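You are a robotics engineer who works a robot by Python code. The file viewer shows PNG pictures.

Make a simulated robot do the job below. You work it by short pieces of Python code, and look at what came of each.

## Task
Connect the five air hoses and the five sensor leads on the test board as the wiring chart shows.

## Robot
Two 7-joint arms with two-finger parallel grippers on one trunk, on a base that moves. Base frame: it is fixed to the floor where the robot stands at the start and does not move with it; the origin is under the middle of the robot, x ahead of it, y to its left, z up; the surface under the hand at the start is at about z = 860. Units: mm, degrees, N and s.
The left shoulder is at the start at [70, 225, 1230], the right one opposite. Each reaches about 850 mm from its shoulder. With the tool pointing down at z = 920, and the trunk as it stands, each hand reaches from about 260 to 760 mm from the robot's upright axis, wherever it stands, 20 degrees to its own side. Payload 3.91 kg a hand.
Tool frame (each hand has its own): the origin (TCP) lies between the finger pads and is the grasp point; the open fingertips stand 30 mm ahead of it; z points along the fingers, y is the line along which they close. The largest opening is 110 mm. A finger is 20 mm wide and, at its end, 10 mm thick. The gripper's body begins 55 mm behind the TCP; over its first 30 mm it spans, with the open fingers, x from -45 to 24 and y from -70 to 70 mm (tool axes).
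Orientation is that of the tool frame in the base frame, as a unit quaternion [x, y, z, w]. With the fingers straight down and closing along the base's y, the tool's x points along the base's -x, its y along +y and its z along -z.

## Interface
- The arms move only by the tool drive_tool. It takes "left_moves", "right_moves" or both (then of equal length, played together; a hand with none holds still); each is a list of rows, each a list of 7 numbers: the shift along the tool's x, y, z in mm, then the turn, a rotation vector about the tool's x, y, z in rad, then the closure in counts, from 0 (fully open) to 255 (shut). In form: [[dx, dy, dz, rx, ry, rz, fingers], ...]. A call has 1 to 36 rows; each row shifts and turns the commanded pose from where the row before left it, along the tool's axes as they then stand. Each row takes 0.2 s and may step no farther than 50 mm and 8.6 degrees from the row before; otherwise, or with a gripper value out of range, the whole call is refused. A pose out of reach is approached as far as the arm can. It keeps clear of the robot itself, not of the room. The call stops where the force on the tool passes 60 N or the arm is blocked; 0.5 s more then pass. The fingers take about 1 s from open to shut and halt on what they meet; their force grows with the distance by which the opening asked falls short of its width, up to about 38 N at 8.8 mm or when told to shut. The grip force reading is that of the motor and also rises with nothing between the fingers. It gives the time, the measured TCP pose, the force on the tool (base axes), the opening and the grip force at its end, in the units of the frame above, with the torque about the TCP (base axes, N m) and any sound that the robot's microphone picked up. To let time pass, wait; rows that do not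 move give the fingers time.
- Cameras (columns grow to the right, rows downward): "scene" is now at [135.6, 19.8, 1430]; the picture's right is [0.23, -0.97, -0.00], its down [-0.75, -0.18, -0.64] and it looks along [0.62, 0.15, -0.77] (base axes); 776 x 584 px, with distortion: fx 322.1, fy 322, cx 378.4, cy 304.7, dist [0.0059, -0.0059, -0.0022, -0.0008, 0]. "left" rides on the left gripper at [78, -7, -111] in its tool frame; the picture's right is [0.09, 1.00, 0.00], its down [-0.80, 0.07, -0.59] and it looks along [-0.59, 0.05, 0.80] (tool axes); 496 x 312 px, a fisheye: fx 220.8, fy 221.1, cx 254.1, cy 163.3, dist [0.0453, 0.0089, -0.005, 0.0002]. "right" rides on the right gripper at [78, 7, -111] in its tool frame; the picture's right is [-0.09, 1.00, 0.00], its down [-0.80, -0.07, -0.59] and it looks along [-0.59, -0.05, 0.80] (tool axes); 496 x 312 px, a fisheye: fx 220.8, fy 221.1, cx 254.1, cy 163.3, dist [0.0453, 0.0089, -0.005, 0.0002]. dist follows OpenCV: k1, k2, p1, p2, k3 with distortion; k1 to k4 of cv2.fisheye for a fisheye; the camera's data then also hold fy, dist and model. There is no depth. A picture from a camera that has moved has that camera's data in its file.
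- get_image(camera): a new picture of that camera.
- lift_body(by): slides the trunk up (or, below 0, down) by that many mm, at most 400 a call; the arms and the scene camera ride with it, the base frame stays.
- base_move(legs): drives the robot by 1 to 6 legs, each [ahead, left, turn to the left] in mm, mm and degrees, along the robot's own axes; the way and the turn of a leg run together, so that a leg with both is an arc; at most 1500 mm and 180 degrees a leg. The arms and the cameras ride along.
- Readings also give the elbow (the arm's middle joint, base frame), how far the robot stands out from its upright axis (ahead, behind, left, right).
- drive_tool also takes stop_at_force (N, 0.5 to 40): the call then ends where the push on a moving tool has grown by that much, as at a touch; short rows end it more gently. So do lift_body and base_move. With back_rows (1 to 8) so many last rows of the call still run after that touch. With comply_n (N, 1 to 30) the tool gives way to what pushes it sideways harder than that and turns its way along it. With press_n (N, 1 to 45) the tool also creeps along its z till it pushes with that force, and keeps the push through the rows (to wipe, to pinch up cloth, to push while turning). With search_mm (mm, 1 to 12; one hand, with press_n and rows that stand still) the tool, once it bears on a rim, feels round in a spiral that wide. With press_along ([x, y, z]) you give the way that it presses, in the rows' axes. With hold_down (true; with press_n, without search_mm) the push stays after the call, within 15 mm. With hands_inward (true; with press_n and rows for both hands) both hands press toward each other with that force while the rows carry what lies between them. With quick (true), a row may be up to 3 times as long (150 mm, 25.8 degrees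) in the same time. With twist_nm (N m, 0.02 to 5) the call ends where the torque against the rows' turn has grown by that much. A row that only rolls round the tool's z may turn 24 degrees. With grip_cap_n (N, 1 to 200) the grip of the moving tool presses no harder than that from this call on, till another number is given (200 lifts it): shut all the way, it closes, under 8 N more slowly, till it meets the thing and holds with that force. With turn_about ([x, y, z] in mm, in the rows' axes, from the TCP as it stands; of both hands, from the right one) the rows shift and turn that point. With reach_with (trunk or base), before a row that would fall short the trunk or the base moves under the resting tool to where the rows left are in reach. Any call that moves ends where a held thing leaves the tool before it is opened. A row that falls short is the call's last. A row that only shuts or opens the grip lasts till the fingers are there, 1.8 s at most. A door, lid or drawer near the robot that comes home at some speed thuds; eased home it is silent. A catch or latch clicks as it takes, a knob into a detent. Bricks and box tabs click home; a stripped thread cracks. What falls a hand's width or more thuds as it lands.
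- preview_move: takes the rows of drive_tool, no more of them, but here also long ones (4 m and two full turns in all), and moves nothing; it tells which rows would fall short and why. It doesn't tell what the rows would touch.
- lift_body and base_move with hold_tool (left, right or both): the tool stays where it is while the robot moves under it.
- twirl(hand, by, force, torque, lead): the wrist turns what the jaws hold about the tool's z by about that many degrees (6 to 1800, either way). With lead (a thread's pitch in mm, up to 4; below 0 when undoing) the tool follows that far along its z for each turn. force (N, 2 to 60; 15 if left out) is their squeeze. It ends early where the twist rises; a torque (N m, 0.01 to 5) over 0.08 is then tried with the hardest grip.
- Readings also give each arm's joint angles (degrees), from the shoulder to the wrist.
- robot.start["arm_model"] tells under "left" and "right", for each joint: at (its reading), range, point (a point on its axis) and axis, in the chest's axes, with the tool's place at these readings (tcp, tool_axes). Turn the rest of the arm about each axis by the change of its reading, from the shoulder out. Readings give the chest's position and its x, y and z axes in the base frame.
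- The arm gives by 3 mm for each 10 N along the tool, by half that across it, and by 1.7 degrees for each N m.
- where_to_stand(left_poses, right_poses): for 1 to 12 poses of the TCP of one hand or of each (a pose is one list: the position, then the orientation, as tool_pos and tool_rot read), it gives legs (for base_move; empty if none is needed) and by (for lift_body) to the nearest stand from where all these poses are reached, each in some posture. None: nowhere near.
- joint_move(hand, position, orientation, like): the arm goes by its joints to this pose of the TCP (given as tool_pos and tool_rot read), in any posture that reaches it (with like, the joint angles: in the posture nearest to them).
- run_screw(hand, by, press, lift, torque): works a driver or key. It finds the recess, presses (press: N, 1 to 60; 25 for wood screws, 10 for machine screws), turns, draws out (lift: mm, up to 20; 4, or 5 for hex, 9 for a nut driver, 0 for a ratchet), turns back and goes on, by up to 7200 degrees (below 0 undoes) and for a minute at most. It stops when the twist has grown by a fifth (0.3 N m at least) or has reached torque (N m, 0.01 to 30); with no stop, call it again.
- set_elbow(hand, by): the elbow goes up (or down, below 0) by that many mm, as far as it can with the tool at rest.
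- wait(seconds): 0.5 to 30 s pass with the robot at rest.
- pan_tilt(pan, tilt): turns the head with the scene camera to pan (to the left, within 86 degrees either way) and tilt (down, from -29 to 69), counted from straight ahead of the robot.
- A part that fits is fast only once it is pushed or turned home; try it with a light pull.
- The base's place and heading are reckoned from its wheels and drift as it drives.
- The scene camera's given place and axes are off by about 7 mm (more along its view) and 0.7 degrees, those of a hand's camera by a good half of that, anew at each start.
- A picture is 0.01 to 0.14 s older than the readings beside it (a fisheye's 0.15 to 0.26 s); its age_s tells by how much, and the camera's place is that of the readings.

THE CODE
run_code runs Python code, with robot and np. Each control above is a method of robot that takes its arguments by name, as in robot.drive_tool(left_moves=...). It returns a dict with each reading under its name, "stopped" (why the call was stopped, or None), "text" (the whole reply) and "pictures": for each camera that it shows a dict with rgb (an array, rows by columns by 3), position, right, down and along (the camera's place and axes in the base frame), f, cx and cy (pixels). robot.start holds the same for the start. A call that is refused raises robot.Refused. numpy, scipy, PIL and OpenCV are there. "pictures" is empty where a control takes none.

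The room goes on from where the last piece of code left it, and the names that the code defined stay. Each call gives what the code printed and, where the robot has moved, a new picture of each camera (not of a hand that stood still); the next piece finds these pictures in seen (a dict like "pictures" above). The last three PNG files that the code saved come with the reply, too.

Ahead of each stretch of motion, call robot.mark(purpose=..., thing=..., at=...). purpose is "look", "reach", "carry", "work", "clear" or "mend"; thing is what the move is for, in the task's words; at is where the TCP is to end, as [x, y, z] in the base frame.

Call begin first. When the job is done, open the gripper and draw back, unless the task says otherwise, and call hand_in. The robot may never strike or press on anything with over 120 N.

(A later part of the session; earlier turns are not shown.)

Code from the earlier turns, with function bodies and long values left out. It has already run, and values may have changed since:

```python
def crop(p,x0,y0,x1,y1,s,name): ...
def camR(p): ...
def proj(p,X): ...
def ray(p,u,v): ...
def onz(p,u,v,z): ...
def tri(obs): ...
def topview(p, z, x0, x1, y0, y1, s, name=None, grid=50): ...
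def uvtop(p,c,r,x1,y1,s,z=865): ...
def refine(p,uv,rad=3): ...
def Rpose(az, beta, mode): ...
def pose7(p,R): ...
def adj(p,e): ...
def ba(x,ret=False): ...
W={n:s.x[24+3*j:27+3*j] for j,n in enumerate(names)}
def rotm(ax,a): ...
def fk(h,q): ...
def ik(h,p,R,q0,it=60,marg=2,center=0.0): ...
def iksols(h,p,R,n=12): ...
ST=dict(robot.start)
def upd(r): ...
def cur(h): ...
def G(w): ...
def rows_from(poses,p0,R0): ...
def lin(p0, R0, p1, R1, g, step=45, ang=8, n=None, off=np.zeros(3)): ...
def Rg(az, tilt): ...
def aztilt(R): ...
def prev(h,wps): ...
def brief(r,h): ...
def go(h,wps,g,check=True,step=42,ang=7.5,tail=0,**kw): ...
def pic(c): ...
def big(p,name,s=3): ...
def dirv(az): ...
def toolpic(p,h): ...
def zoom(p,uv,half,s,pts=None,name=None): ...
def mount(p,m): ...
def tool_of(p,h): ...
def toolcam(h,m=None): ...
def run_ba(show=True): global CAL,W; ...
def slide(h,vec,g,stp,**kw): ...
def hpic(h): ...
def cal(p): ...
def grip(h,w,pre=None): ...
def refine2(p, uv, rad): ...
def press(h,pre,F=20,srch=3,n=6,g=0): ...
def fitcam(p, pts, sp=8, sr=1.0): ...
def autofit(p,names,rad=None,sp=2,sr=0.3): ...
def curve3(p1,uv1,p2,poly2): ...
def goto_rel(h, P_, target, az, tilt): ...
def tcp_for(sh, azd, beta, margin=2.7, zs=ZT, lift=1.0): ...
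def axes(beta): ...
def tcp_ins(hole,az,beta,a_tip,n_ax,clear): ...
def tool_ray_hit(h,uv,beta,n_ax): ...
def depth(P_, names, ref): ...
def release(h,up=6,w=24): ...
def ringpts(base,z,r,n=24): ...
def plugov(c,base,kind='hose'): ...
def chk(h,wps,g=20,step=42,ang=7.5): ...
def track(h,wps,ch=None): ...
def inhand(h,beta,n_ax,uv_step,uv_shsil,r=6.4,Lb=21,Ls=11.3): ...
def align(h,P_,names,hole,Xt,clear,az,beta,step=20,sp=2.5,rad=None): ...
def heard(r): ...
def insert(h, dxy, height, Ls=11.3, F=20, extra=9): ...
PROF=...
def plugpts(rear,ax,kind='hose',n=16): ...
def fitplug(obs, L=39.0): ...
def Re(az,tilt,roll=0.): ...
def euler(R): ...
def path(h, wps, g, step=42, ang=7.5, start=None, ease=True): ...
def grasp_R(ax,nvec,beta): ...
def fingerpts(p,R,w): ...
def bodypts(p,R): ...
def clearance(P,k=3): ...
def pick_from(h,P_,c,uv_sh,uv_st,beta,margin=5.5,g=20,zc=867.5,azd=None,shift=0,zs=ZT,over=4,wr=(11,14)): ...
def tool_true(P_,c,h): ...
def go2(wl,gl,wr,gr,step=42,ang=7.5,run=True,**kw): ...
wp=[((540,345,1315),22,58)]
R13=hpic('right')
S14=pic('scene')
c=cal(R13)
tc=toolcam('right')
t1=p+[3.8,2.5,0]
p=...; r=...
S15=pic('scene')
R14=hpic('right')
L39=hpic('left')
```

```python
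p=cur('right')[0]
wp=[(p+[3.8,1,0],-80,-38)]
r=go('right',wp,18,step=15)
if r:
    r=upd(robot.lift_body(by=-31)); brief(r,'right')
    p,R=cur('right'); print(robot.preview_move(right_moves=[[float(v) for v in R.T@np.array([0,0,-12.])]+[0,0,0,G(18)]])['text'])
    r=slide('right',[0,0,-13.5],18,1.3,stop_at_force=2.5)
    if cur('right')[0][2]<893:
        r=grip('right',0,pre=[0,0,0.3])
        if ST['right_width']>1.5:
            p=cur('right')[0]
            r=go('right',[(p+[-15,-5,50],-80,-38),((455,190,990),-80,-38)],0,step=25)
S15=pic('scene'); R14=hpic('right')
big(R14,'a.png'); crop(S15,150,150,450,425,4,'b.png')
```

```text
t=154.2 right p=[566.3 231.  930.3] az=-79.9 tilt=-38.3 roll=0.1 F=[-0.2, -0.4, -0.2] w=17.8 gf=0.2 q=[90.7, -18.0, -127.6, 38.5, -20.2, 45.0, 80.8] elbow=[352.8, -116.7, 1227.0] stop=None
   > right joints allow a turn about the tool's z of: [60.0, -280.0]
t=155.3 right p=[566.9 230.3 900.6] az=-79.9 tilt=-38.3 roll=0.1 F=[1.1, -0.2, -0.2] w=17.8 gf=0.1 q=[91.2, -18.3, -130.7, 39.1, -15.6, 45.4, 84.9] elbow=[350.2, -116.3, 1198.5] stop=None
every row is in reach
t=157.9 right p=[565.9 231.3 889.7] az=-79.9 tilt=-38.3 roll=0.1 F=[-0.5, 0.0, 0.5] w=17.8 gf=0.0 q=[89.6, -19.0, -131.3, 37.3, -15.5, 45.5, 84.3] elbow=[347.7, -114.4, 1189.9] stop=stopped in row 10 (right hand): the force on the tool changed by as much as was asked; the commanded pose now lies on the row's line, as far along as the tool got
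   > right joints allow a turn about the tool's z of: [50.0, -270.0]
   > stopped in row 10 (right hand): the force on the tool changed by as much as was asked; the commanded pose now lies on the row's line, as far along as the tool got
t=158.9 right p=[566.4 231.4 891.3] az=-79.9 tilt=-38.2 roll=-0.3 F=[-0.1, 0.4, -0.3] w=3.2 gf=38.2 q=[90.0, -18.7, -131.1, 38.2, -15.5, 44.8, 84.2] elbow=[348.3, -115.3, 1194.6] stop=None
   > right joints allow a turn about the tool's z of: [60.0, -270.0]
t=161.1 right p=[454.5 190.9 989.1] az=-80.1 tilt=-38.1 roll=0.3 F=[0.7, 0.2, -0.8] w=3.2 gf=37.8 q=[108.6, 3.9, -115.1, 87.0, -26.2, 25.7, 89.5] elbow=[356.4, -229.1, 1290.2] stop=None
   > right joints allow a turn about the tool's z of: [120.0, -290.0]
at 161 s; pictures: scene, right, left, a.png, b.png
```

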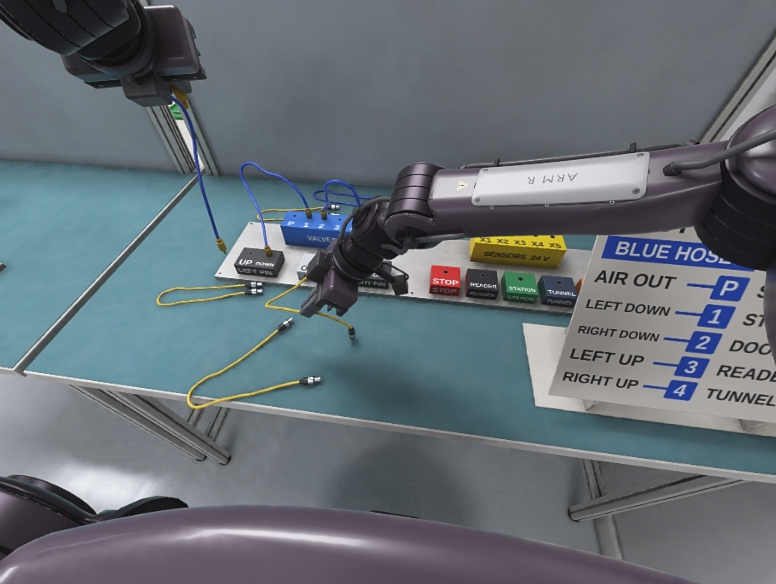

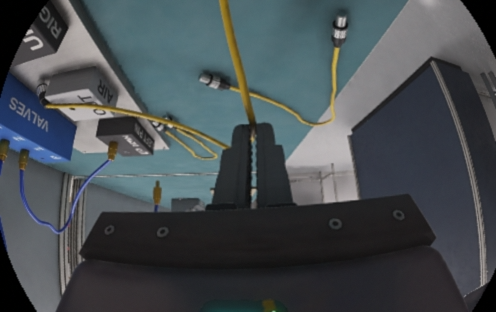

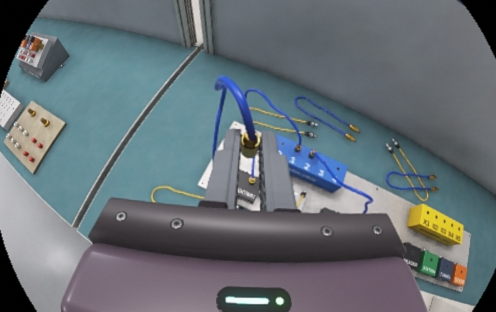

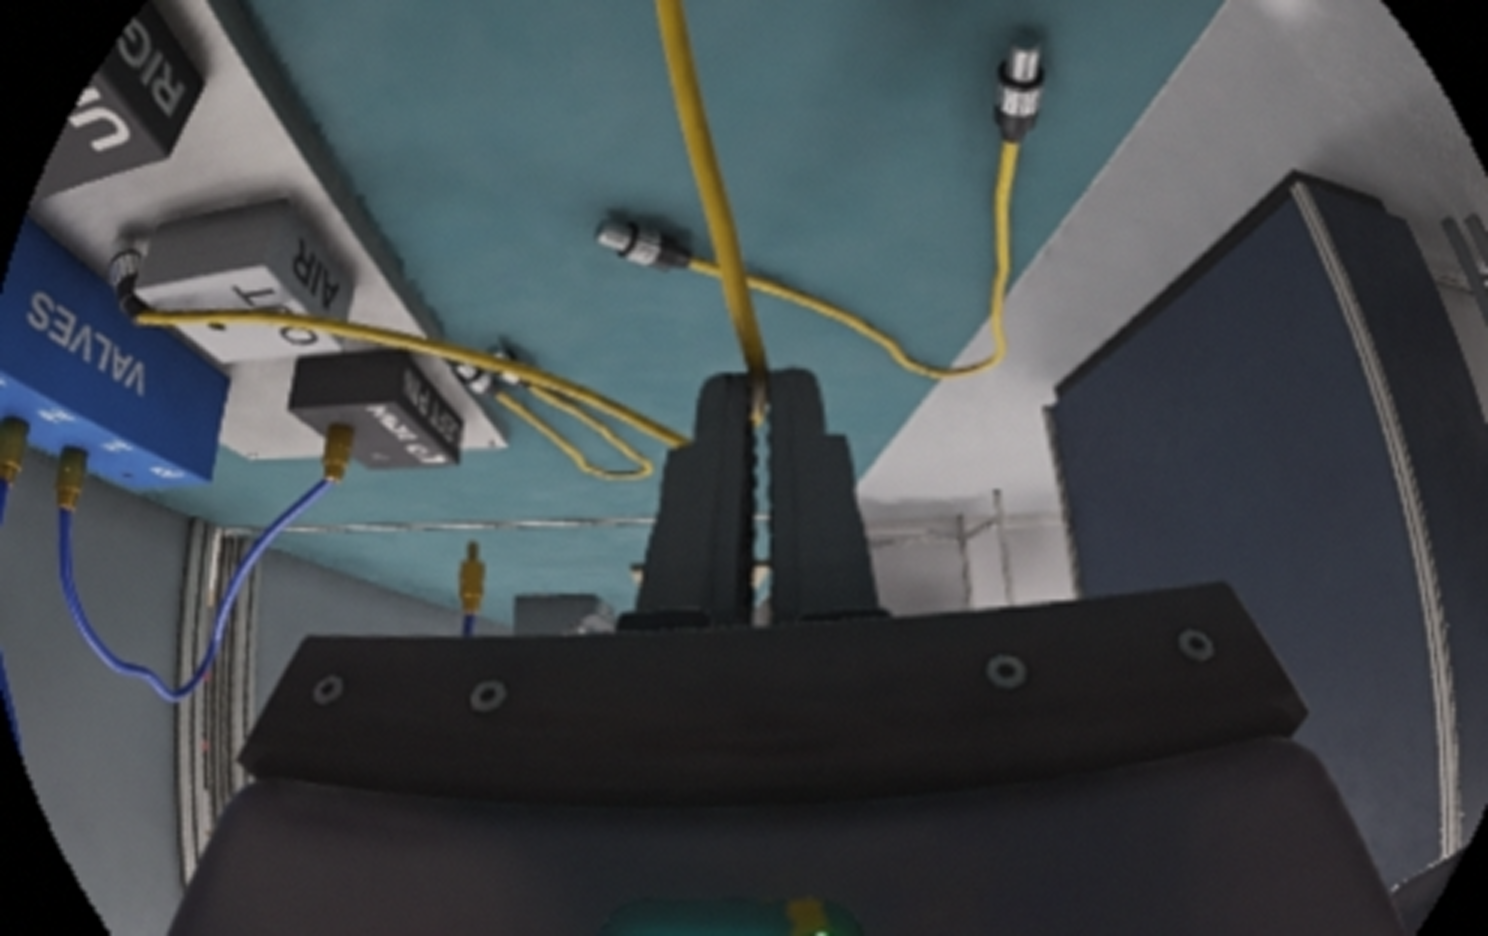

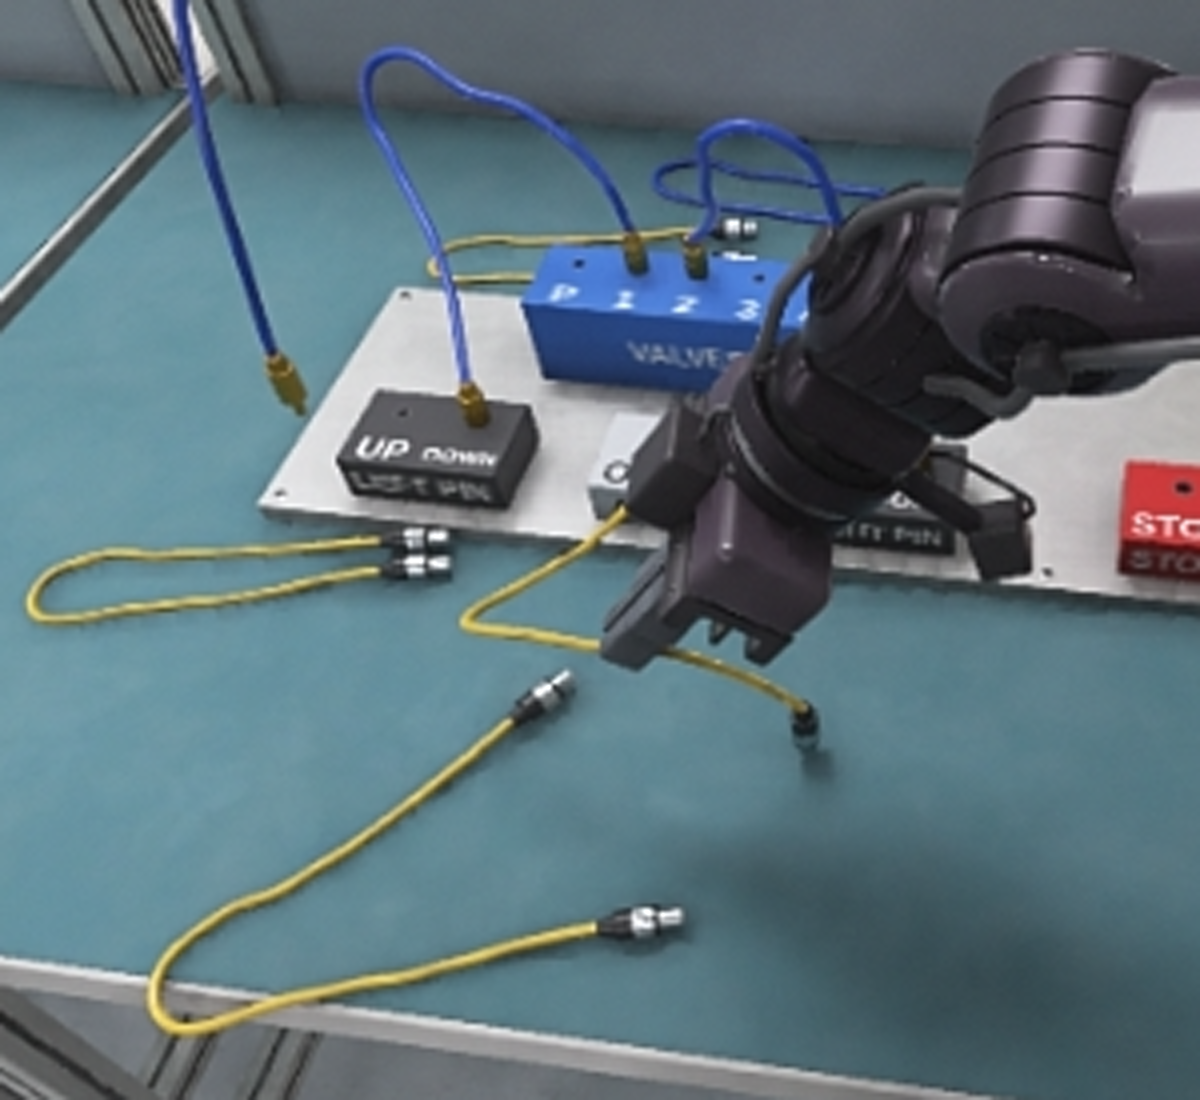

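```python
r=go('right',[((480,175,1115),-80,-38)],0,step=30)
r=go('right',[((485,165,1215),-80,-38)],0,step=5,stop_at_force=6)
S15=pic('scene'); R14=hpic('right'); L39=hpic('left')
big(R14,'a.png'); crop(S15,150,100,500,425,4,'b.png')
```

```text
t=164.3 right p=[ 480.8  175.3 1116.4] az=-80.1 tilt=-38.1 roll=0.3 F=[0.2, 0.7, 0.8] w=3.2 gf=38.0 q=[119.8, 7.2, -109.1, 83.0, -33.0, 39.6, 91.6] elbow=[333.1, -245.4, 1347.5] stop=None
   > right joints allow a turn about the tool's z of: [110.0, -300.0]
t=168.9 right p=[ 482.8  162.9 1213.4] az=-80.1 tilt=-38.0 roll=-0.2 F=[0.0, 0.2, -0.9] w=3.2 gf=38.5 q=[128.4, 7.6, -106.0, 77.7, -37.5, 50.2, 92.8] elbow=[308.6, -246.5, 1393.5] stop=None
   > right joints allow a turn about the tool's z of: [110.0, -310.0]
at 169 s; pictures: scene, right, a.png, b.png
```

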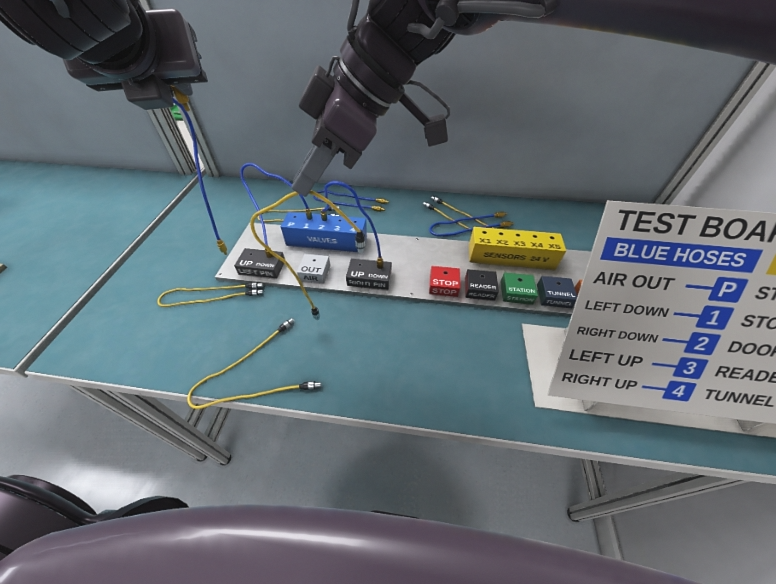

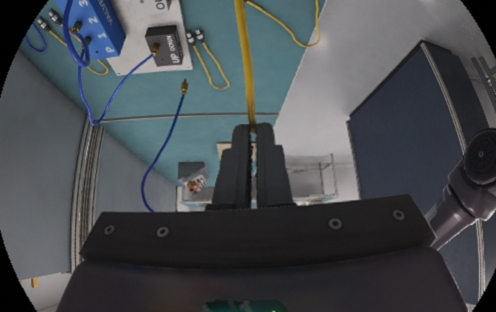

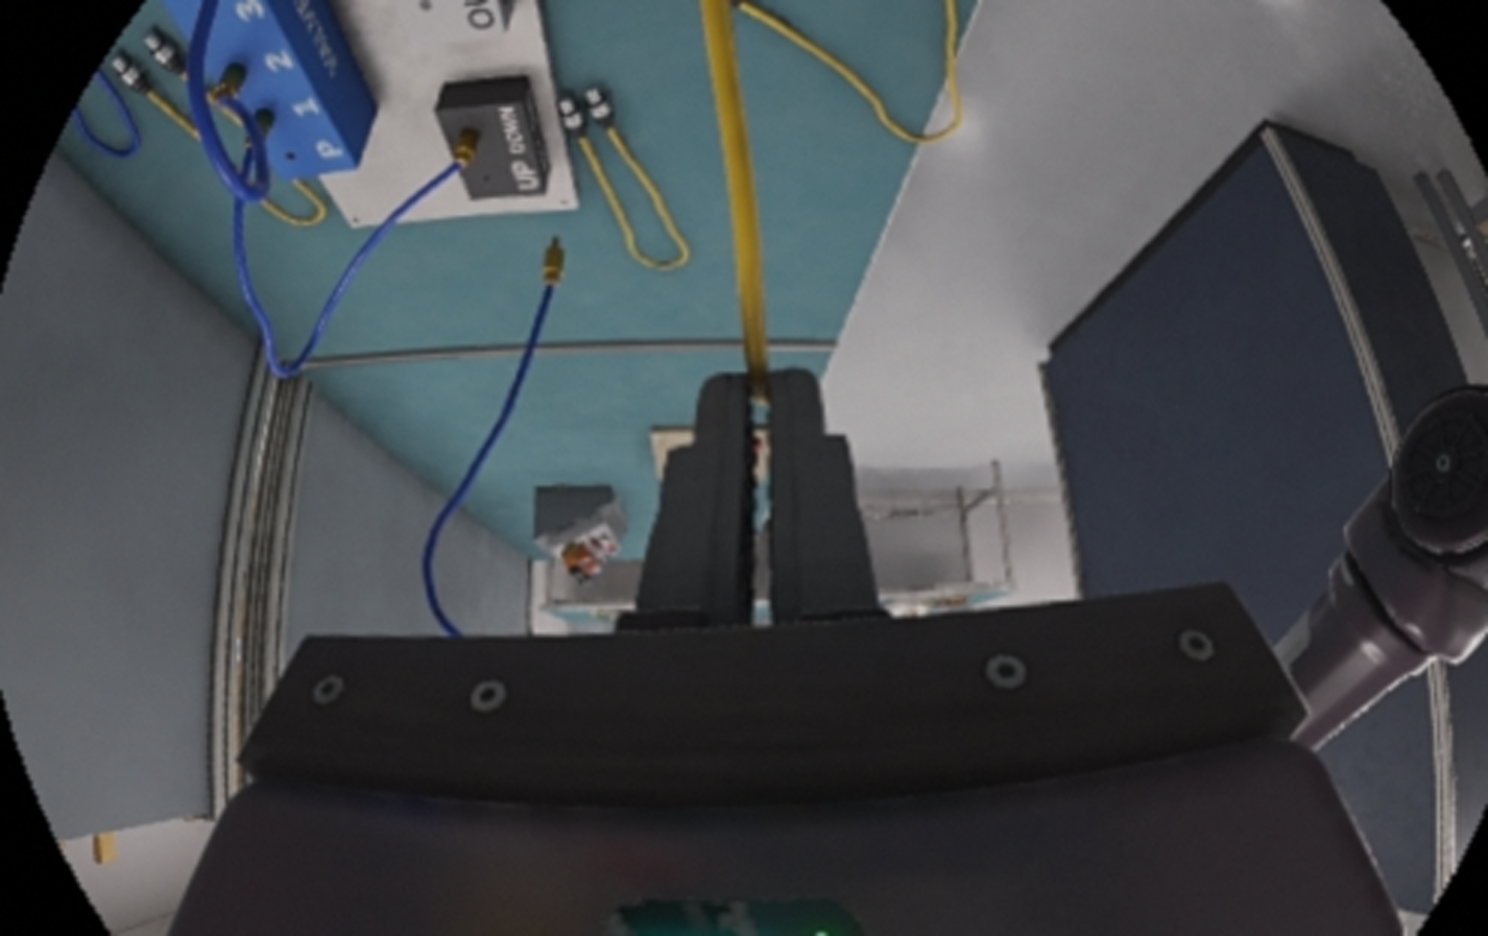

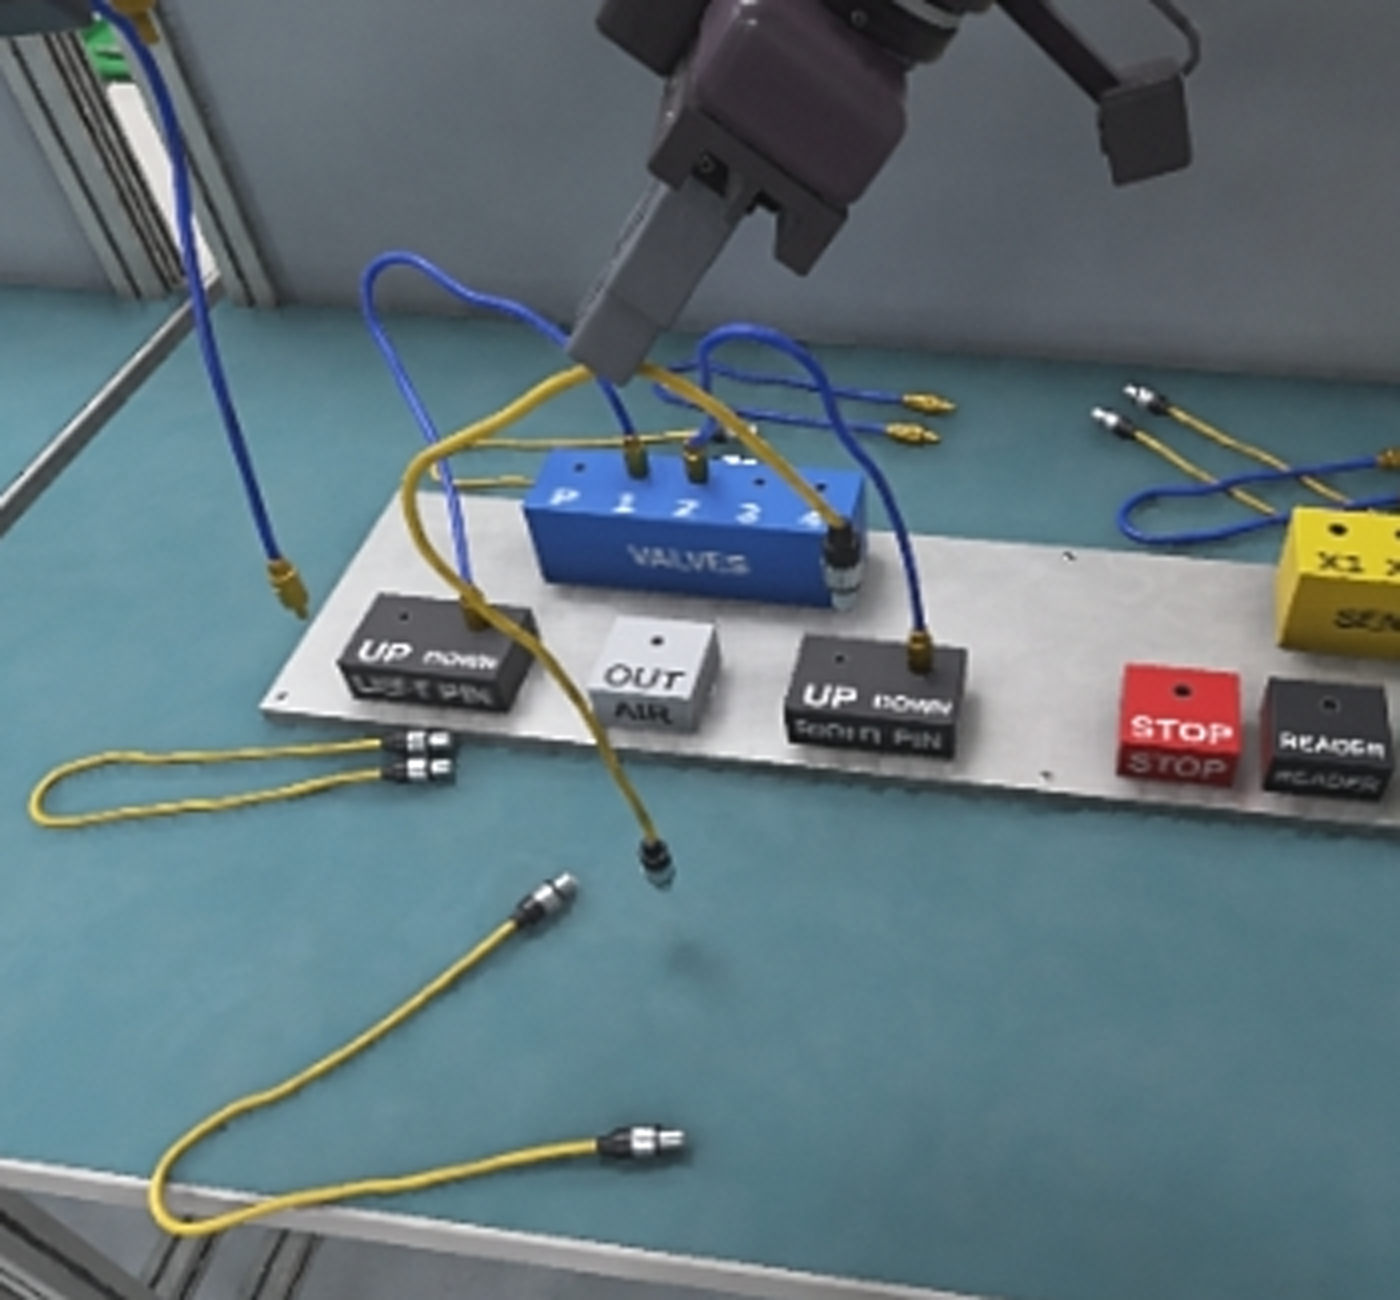

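```python
wp=[((500,30,1220),-80,-38),((505,-85,1205),-80,-38)]
r=go('right',wp,0,step=30,tail=2)
wp=[((492,-50,1130),-80,-38),((465,20,1010),-80,-38),((440,70,897),-80,-38)]
r=go('right',wp,0,step=22)
S16=pic('scene'); R15=hpic('right')
crop(S16,250,200,550,425,4,'a.png'); big(R15,'b.png')
```

```text
t=175.5 right p=[ 505.8  -84.5 1204.8] az=-80.1 tilt=-38.0 roll=-0.2 F=[0.1, 0.1, 0.8] w=3.2 gf=38.4 q=[139.9, 37.7, -124.9, 92.3, -42.3, 62.4, 70.3] elbow=[238.3, -395.3, 1387.4] stop=None
   > right joints allow a turn about the tool's z of: [120.0, -260.0]
t=180.1 right p=[441.8  69.4 897. ] az=-80.0 tilt=-37.9 roll=0.1 F=[0.2, 0.7, 0.2] w=3.1 gf=37.9 q=[102.3, 20.8, -125.0, 99.9, -21.2, 18.6, 75.5] elbow=[349.9, -315.6, 1258.7] stop=None
   > right joints allow a turn about the tool's z of: [120.0, -260.0]
at 180 s; pictures: scene, right, a.png, b.png
```

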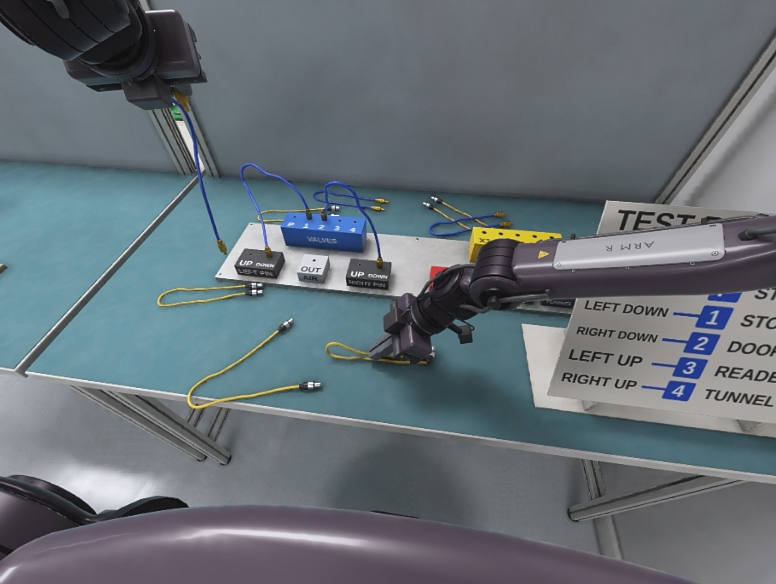

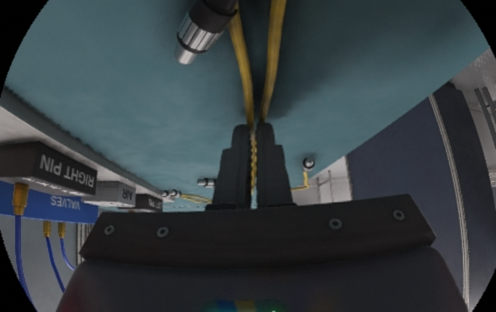

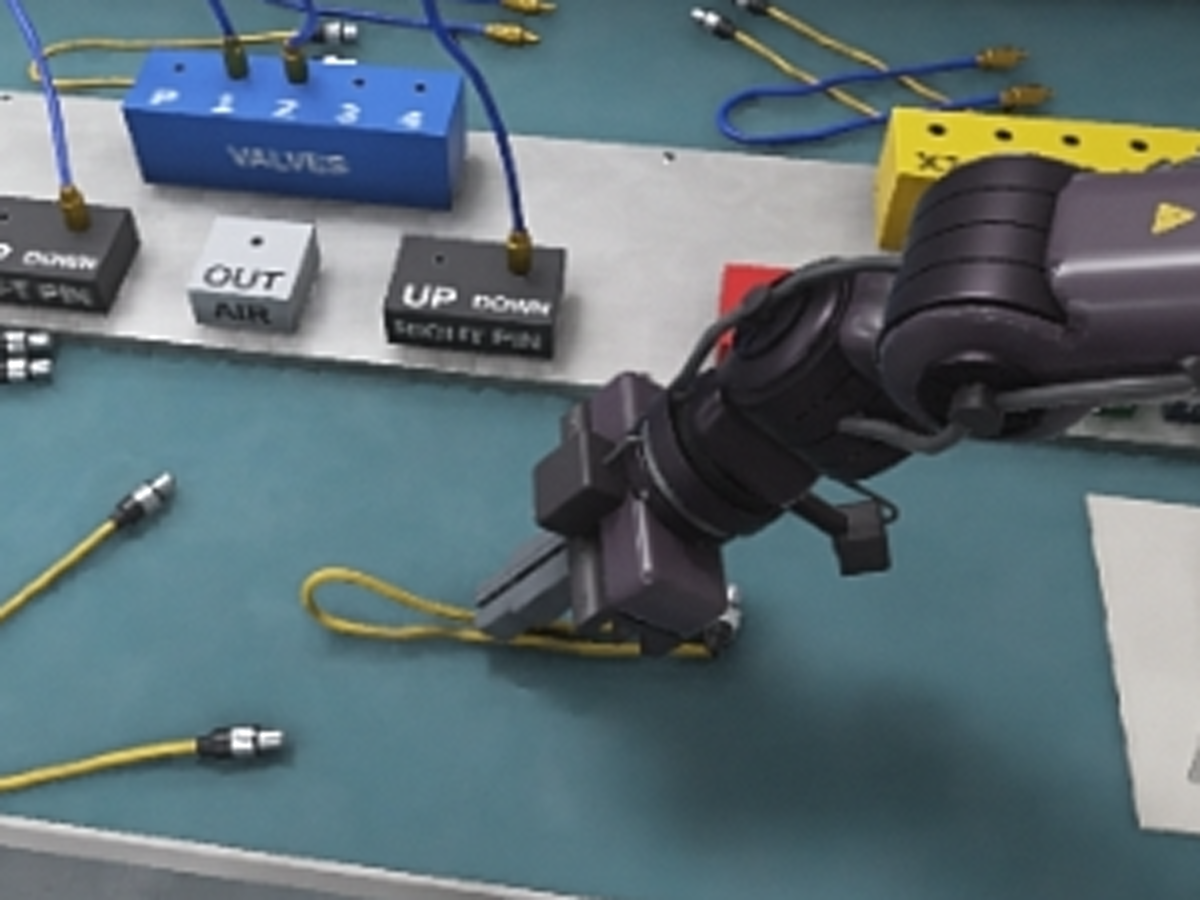

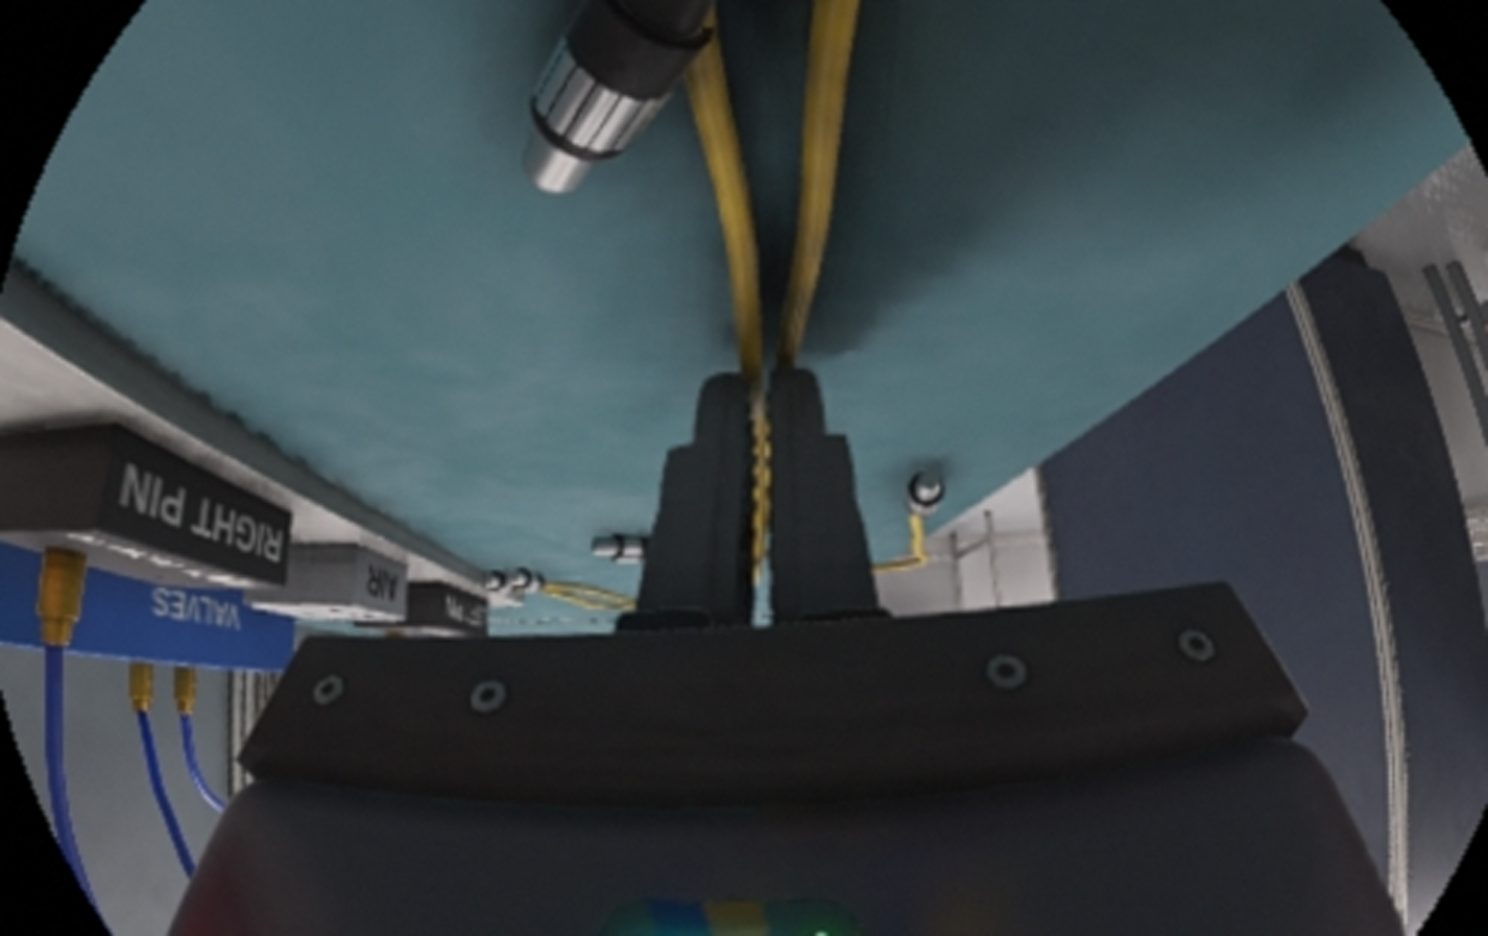

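```python
import inspect, time
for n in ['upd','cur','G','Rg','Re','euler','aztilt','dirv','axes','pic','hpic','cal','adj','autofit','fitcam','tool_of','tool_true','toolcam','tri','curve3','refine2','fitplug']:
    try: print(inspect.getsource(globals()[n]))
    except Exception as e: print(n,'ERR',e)
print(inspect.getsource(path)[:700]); print(PROF)
S=pic('scene'); PL=hpic('left'); PR=hpic('right')
big(S,'s.png',2); big(PL,'l.png',2); big(PR,'r.png',2)
```

```text
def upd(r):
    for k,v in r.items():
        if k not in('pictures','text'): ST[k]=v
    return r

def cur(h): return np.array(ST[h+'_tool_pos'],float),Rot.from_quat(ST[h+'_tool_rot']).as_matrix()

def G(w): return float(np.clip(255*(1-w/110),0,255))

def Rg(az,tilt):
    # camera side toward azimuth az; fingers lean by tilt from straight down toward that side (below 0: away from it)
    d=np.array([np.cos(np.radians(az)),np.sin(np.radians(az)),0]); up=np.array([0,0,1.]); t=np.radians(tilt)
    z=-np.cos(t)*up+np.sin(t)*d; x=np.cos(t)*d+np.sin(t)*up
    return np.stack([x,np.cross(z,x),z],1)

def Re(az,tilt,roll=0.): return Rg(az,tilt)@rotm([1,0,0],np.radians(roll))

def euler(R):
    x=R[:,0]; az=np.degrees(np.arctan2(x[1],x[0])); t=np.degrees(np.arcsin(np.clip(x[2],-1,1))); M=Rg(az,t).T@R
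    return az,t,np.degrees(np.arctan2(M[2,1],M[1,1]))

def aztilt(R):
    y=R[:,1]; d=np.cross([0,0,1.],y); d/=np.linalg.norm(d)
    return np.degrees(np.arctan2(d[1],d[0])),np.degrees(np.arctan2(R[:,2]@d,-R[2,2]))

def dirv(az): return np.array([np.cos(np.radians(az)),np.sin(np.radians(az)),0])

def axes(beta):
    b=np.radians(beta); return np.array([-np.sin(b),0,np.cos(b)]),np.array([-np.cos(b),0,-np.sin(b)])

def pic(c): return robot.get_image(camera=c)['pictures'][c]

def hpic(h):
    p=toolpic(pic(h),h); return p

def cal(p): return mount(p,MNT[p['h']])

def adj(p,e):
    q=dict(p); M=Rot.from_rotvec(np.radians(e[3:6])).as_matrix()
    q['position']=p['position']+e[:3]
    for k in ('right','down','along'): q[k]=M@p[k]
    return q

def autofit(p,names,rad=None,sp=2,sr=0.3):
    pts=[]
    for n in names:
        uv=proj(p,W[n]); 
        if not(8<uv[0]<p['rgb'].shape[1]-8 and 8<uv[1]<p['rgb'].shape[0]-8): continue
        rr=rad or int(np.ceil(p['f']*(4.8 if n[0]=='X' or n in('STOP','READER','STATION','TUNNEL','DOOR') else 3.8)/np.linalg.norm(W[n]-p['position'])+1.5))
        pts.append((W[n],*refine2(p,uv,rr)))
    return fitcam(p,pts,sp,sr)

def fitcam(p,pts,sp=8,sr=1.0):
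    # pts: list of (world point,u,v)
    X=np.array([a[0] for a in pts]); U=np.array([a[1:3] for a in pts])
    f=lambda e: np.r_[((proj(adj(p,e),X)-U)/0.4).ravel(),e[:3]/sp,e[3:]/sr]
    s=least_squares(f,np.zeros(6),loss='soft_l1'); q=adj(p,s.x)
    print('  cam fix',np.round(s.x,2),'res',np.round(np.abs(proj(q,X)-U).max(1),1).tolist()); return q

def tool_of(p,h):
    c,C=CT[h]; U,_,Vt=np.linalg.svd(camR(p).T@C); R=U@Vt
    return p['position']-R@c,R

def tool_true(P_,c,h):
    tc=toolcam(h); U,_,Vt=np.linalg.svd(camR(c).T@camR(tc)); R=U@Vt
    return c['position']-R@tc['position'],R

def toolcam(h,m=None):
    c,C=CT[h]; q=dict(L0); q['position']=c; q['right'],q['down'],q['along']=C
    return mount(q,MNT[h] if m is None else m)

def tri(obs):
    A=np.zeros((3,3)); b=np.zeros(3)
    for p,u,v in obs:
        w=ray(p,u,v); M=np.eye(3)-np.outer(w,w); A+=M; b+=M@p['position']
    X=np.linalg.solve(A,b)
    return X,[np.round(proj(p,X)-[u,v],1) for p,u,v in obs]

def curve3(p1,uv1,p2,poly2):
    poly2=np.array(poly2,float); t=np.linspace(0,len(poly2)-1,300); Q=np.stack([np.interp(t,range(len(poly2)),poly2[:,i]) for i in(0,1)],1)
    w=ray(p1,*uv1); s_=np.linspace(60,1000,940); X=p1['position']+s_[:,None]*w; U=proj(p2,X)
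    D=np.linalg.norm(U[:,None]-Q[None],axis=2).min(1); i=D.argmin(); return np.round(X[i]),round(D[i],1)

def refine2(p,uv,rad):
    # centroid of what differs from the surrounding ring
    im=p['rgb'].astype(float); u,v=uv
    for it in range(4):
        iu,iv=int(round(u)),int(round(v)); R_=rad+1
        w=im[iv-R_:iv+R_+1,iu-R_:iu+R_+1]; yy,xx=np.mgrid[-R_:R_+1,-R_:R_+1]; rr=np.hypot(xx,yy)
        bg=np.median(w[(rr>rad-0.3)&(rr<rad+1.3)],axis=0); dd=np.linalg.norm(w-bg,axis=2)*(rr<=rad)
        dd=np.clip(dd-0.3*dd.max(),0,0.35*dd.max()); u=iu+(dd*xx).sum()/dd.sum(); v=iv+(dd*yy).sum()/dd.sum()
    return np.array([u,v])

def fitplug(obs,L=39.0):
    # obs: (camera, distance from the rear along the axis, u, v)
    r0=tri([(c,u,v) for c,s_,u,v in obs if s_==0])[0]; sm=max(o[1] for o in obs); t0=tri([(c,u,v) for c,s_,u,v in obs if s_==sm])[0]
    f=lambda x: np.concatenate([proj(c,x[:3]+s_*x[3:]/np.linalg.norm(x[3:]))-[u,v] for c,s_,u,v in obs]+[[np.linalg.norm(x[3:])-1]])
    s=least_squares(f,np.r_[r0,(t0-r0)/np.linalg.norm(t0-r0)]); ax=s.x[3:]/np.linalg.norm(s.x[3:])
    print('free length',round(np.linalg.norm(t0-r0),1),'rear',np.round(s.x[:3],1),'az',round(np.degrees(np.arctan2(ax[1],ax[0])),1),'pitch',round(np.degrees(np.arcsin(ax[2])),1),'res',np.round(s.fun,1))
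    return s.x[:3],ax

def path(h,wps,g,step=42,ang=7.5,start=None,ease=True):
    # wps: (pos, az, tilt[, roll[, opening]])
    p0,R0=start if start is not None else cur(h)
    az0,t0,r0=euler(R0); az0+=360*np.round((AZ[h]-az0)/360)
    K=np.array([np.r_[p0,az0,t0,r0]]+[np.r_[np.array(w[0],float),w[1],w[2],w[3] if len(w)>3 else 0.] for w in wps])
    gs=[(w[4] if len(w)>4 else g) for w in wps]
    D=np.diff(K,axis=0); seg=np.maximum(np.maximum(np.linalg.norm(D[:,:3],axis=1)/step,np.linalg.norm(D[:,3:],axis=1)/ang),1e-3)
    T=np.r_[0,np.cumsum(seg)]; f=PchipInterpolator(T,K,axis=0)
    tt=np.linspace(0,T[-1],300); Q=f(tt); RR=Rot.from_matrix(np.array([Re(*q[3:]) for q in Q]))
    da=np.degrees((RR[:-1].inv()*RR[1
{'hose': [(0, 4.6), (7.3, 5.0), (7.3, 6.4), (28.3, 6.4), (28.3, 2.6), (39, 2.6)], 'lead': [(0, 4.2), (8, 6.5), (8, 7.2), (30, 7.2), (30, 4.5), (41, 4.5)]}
at 180 s; pictures: s.png, l.png, r.png
```

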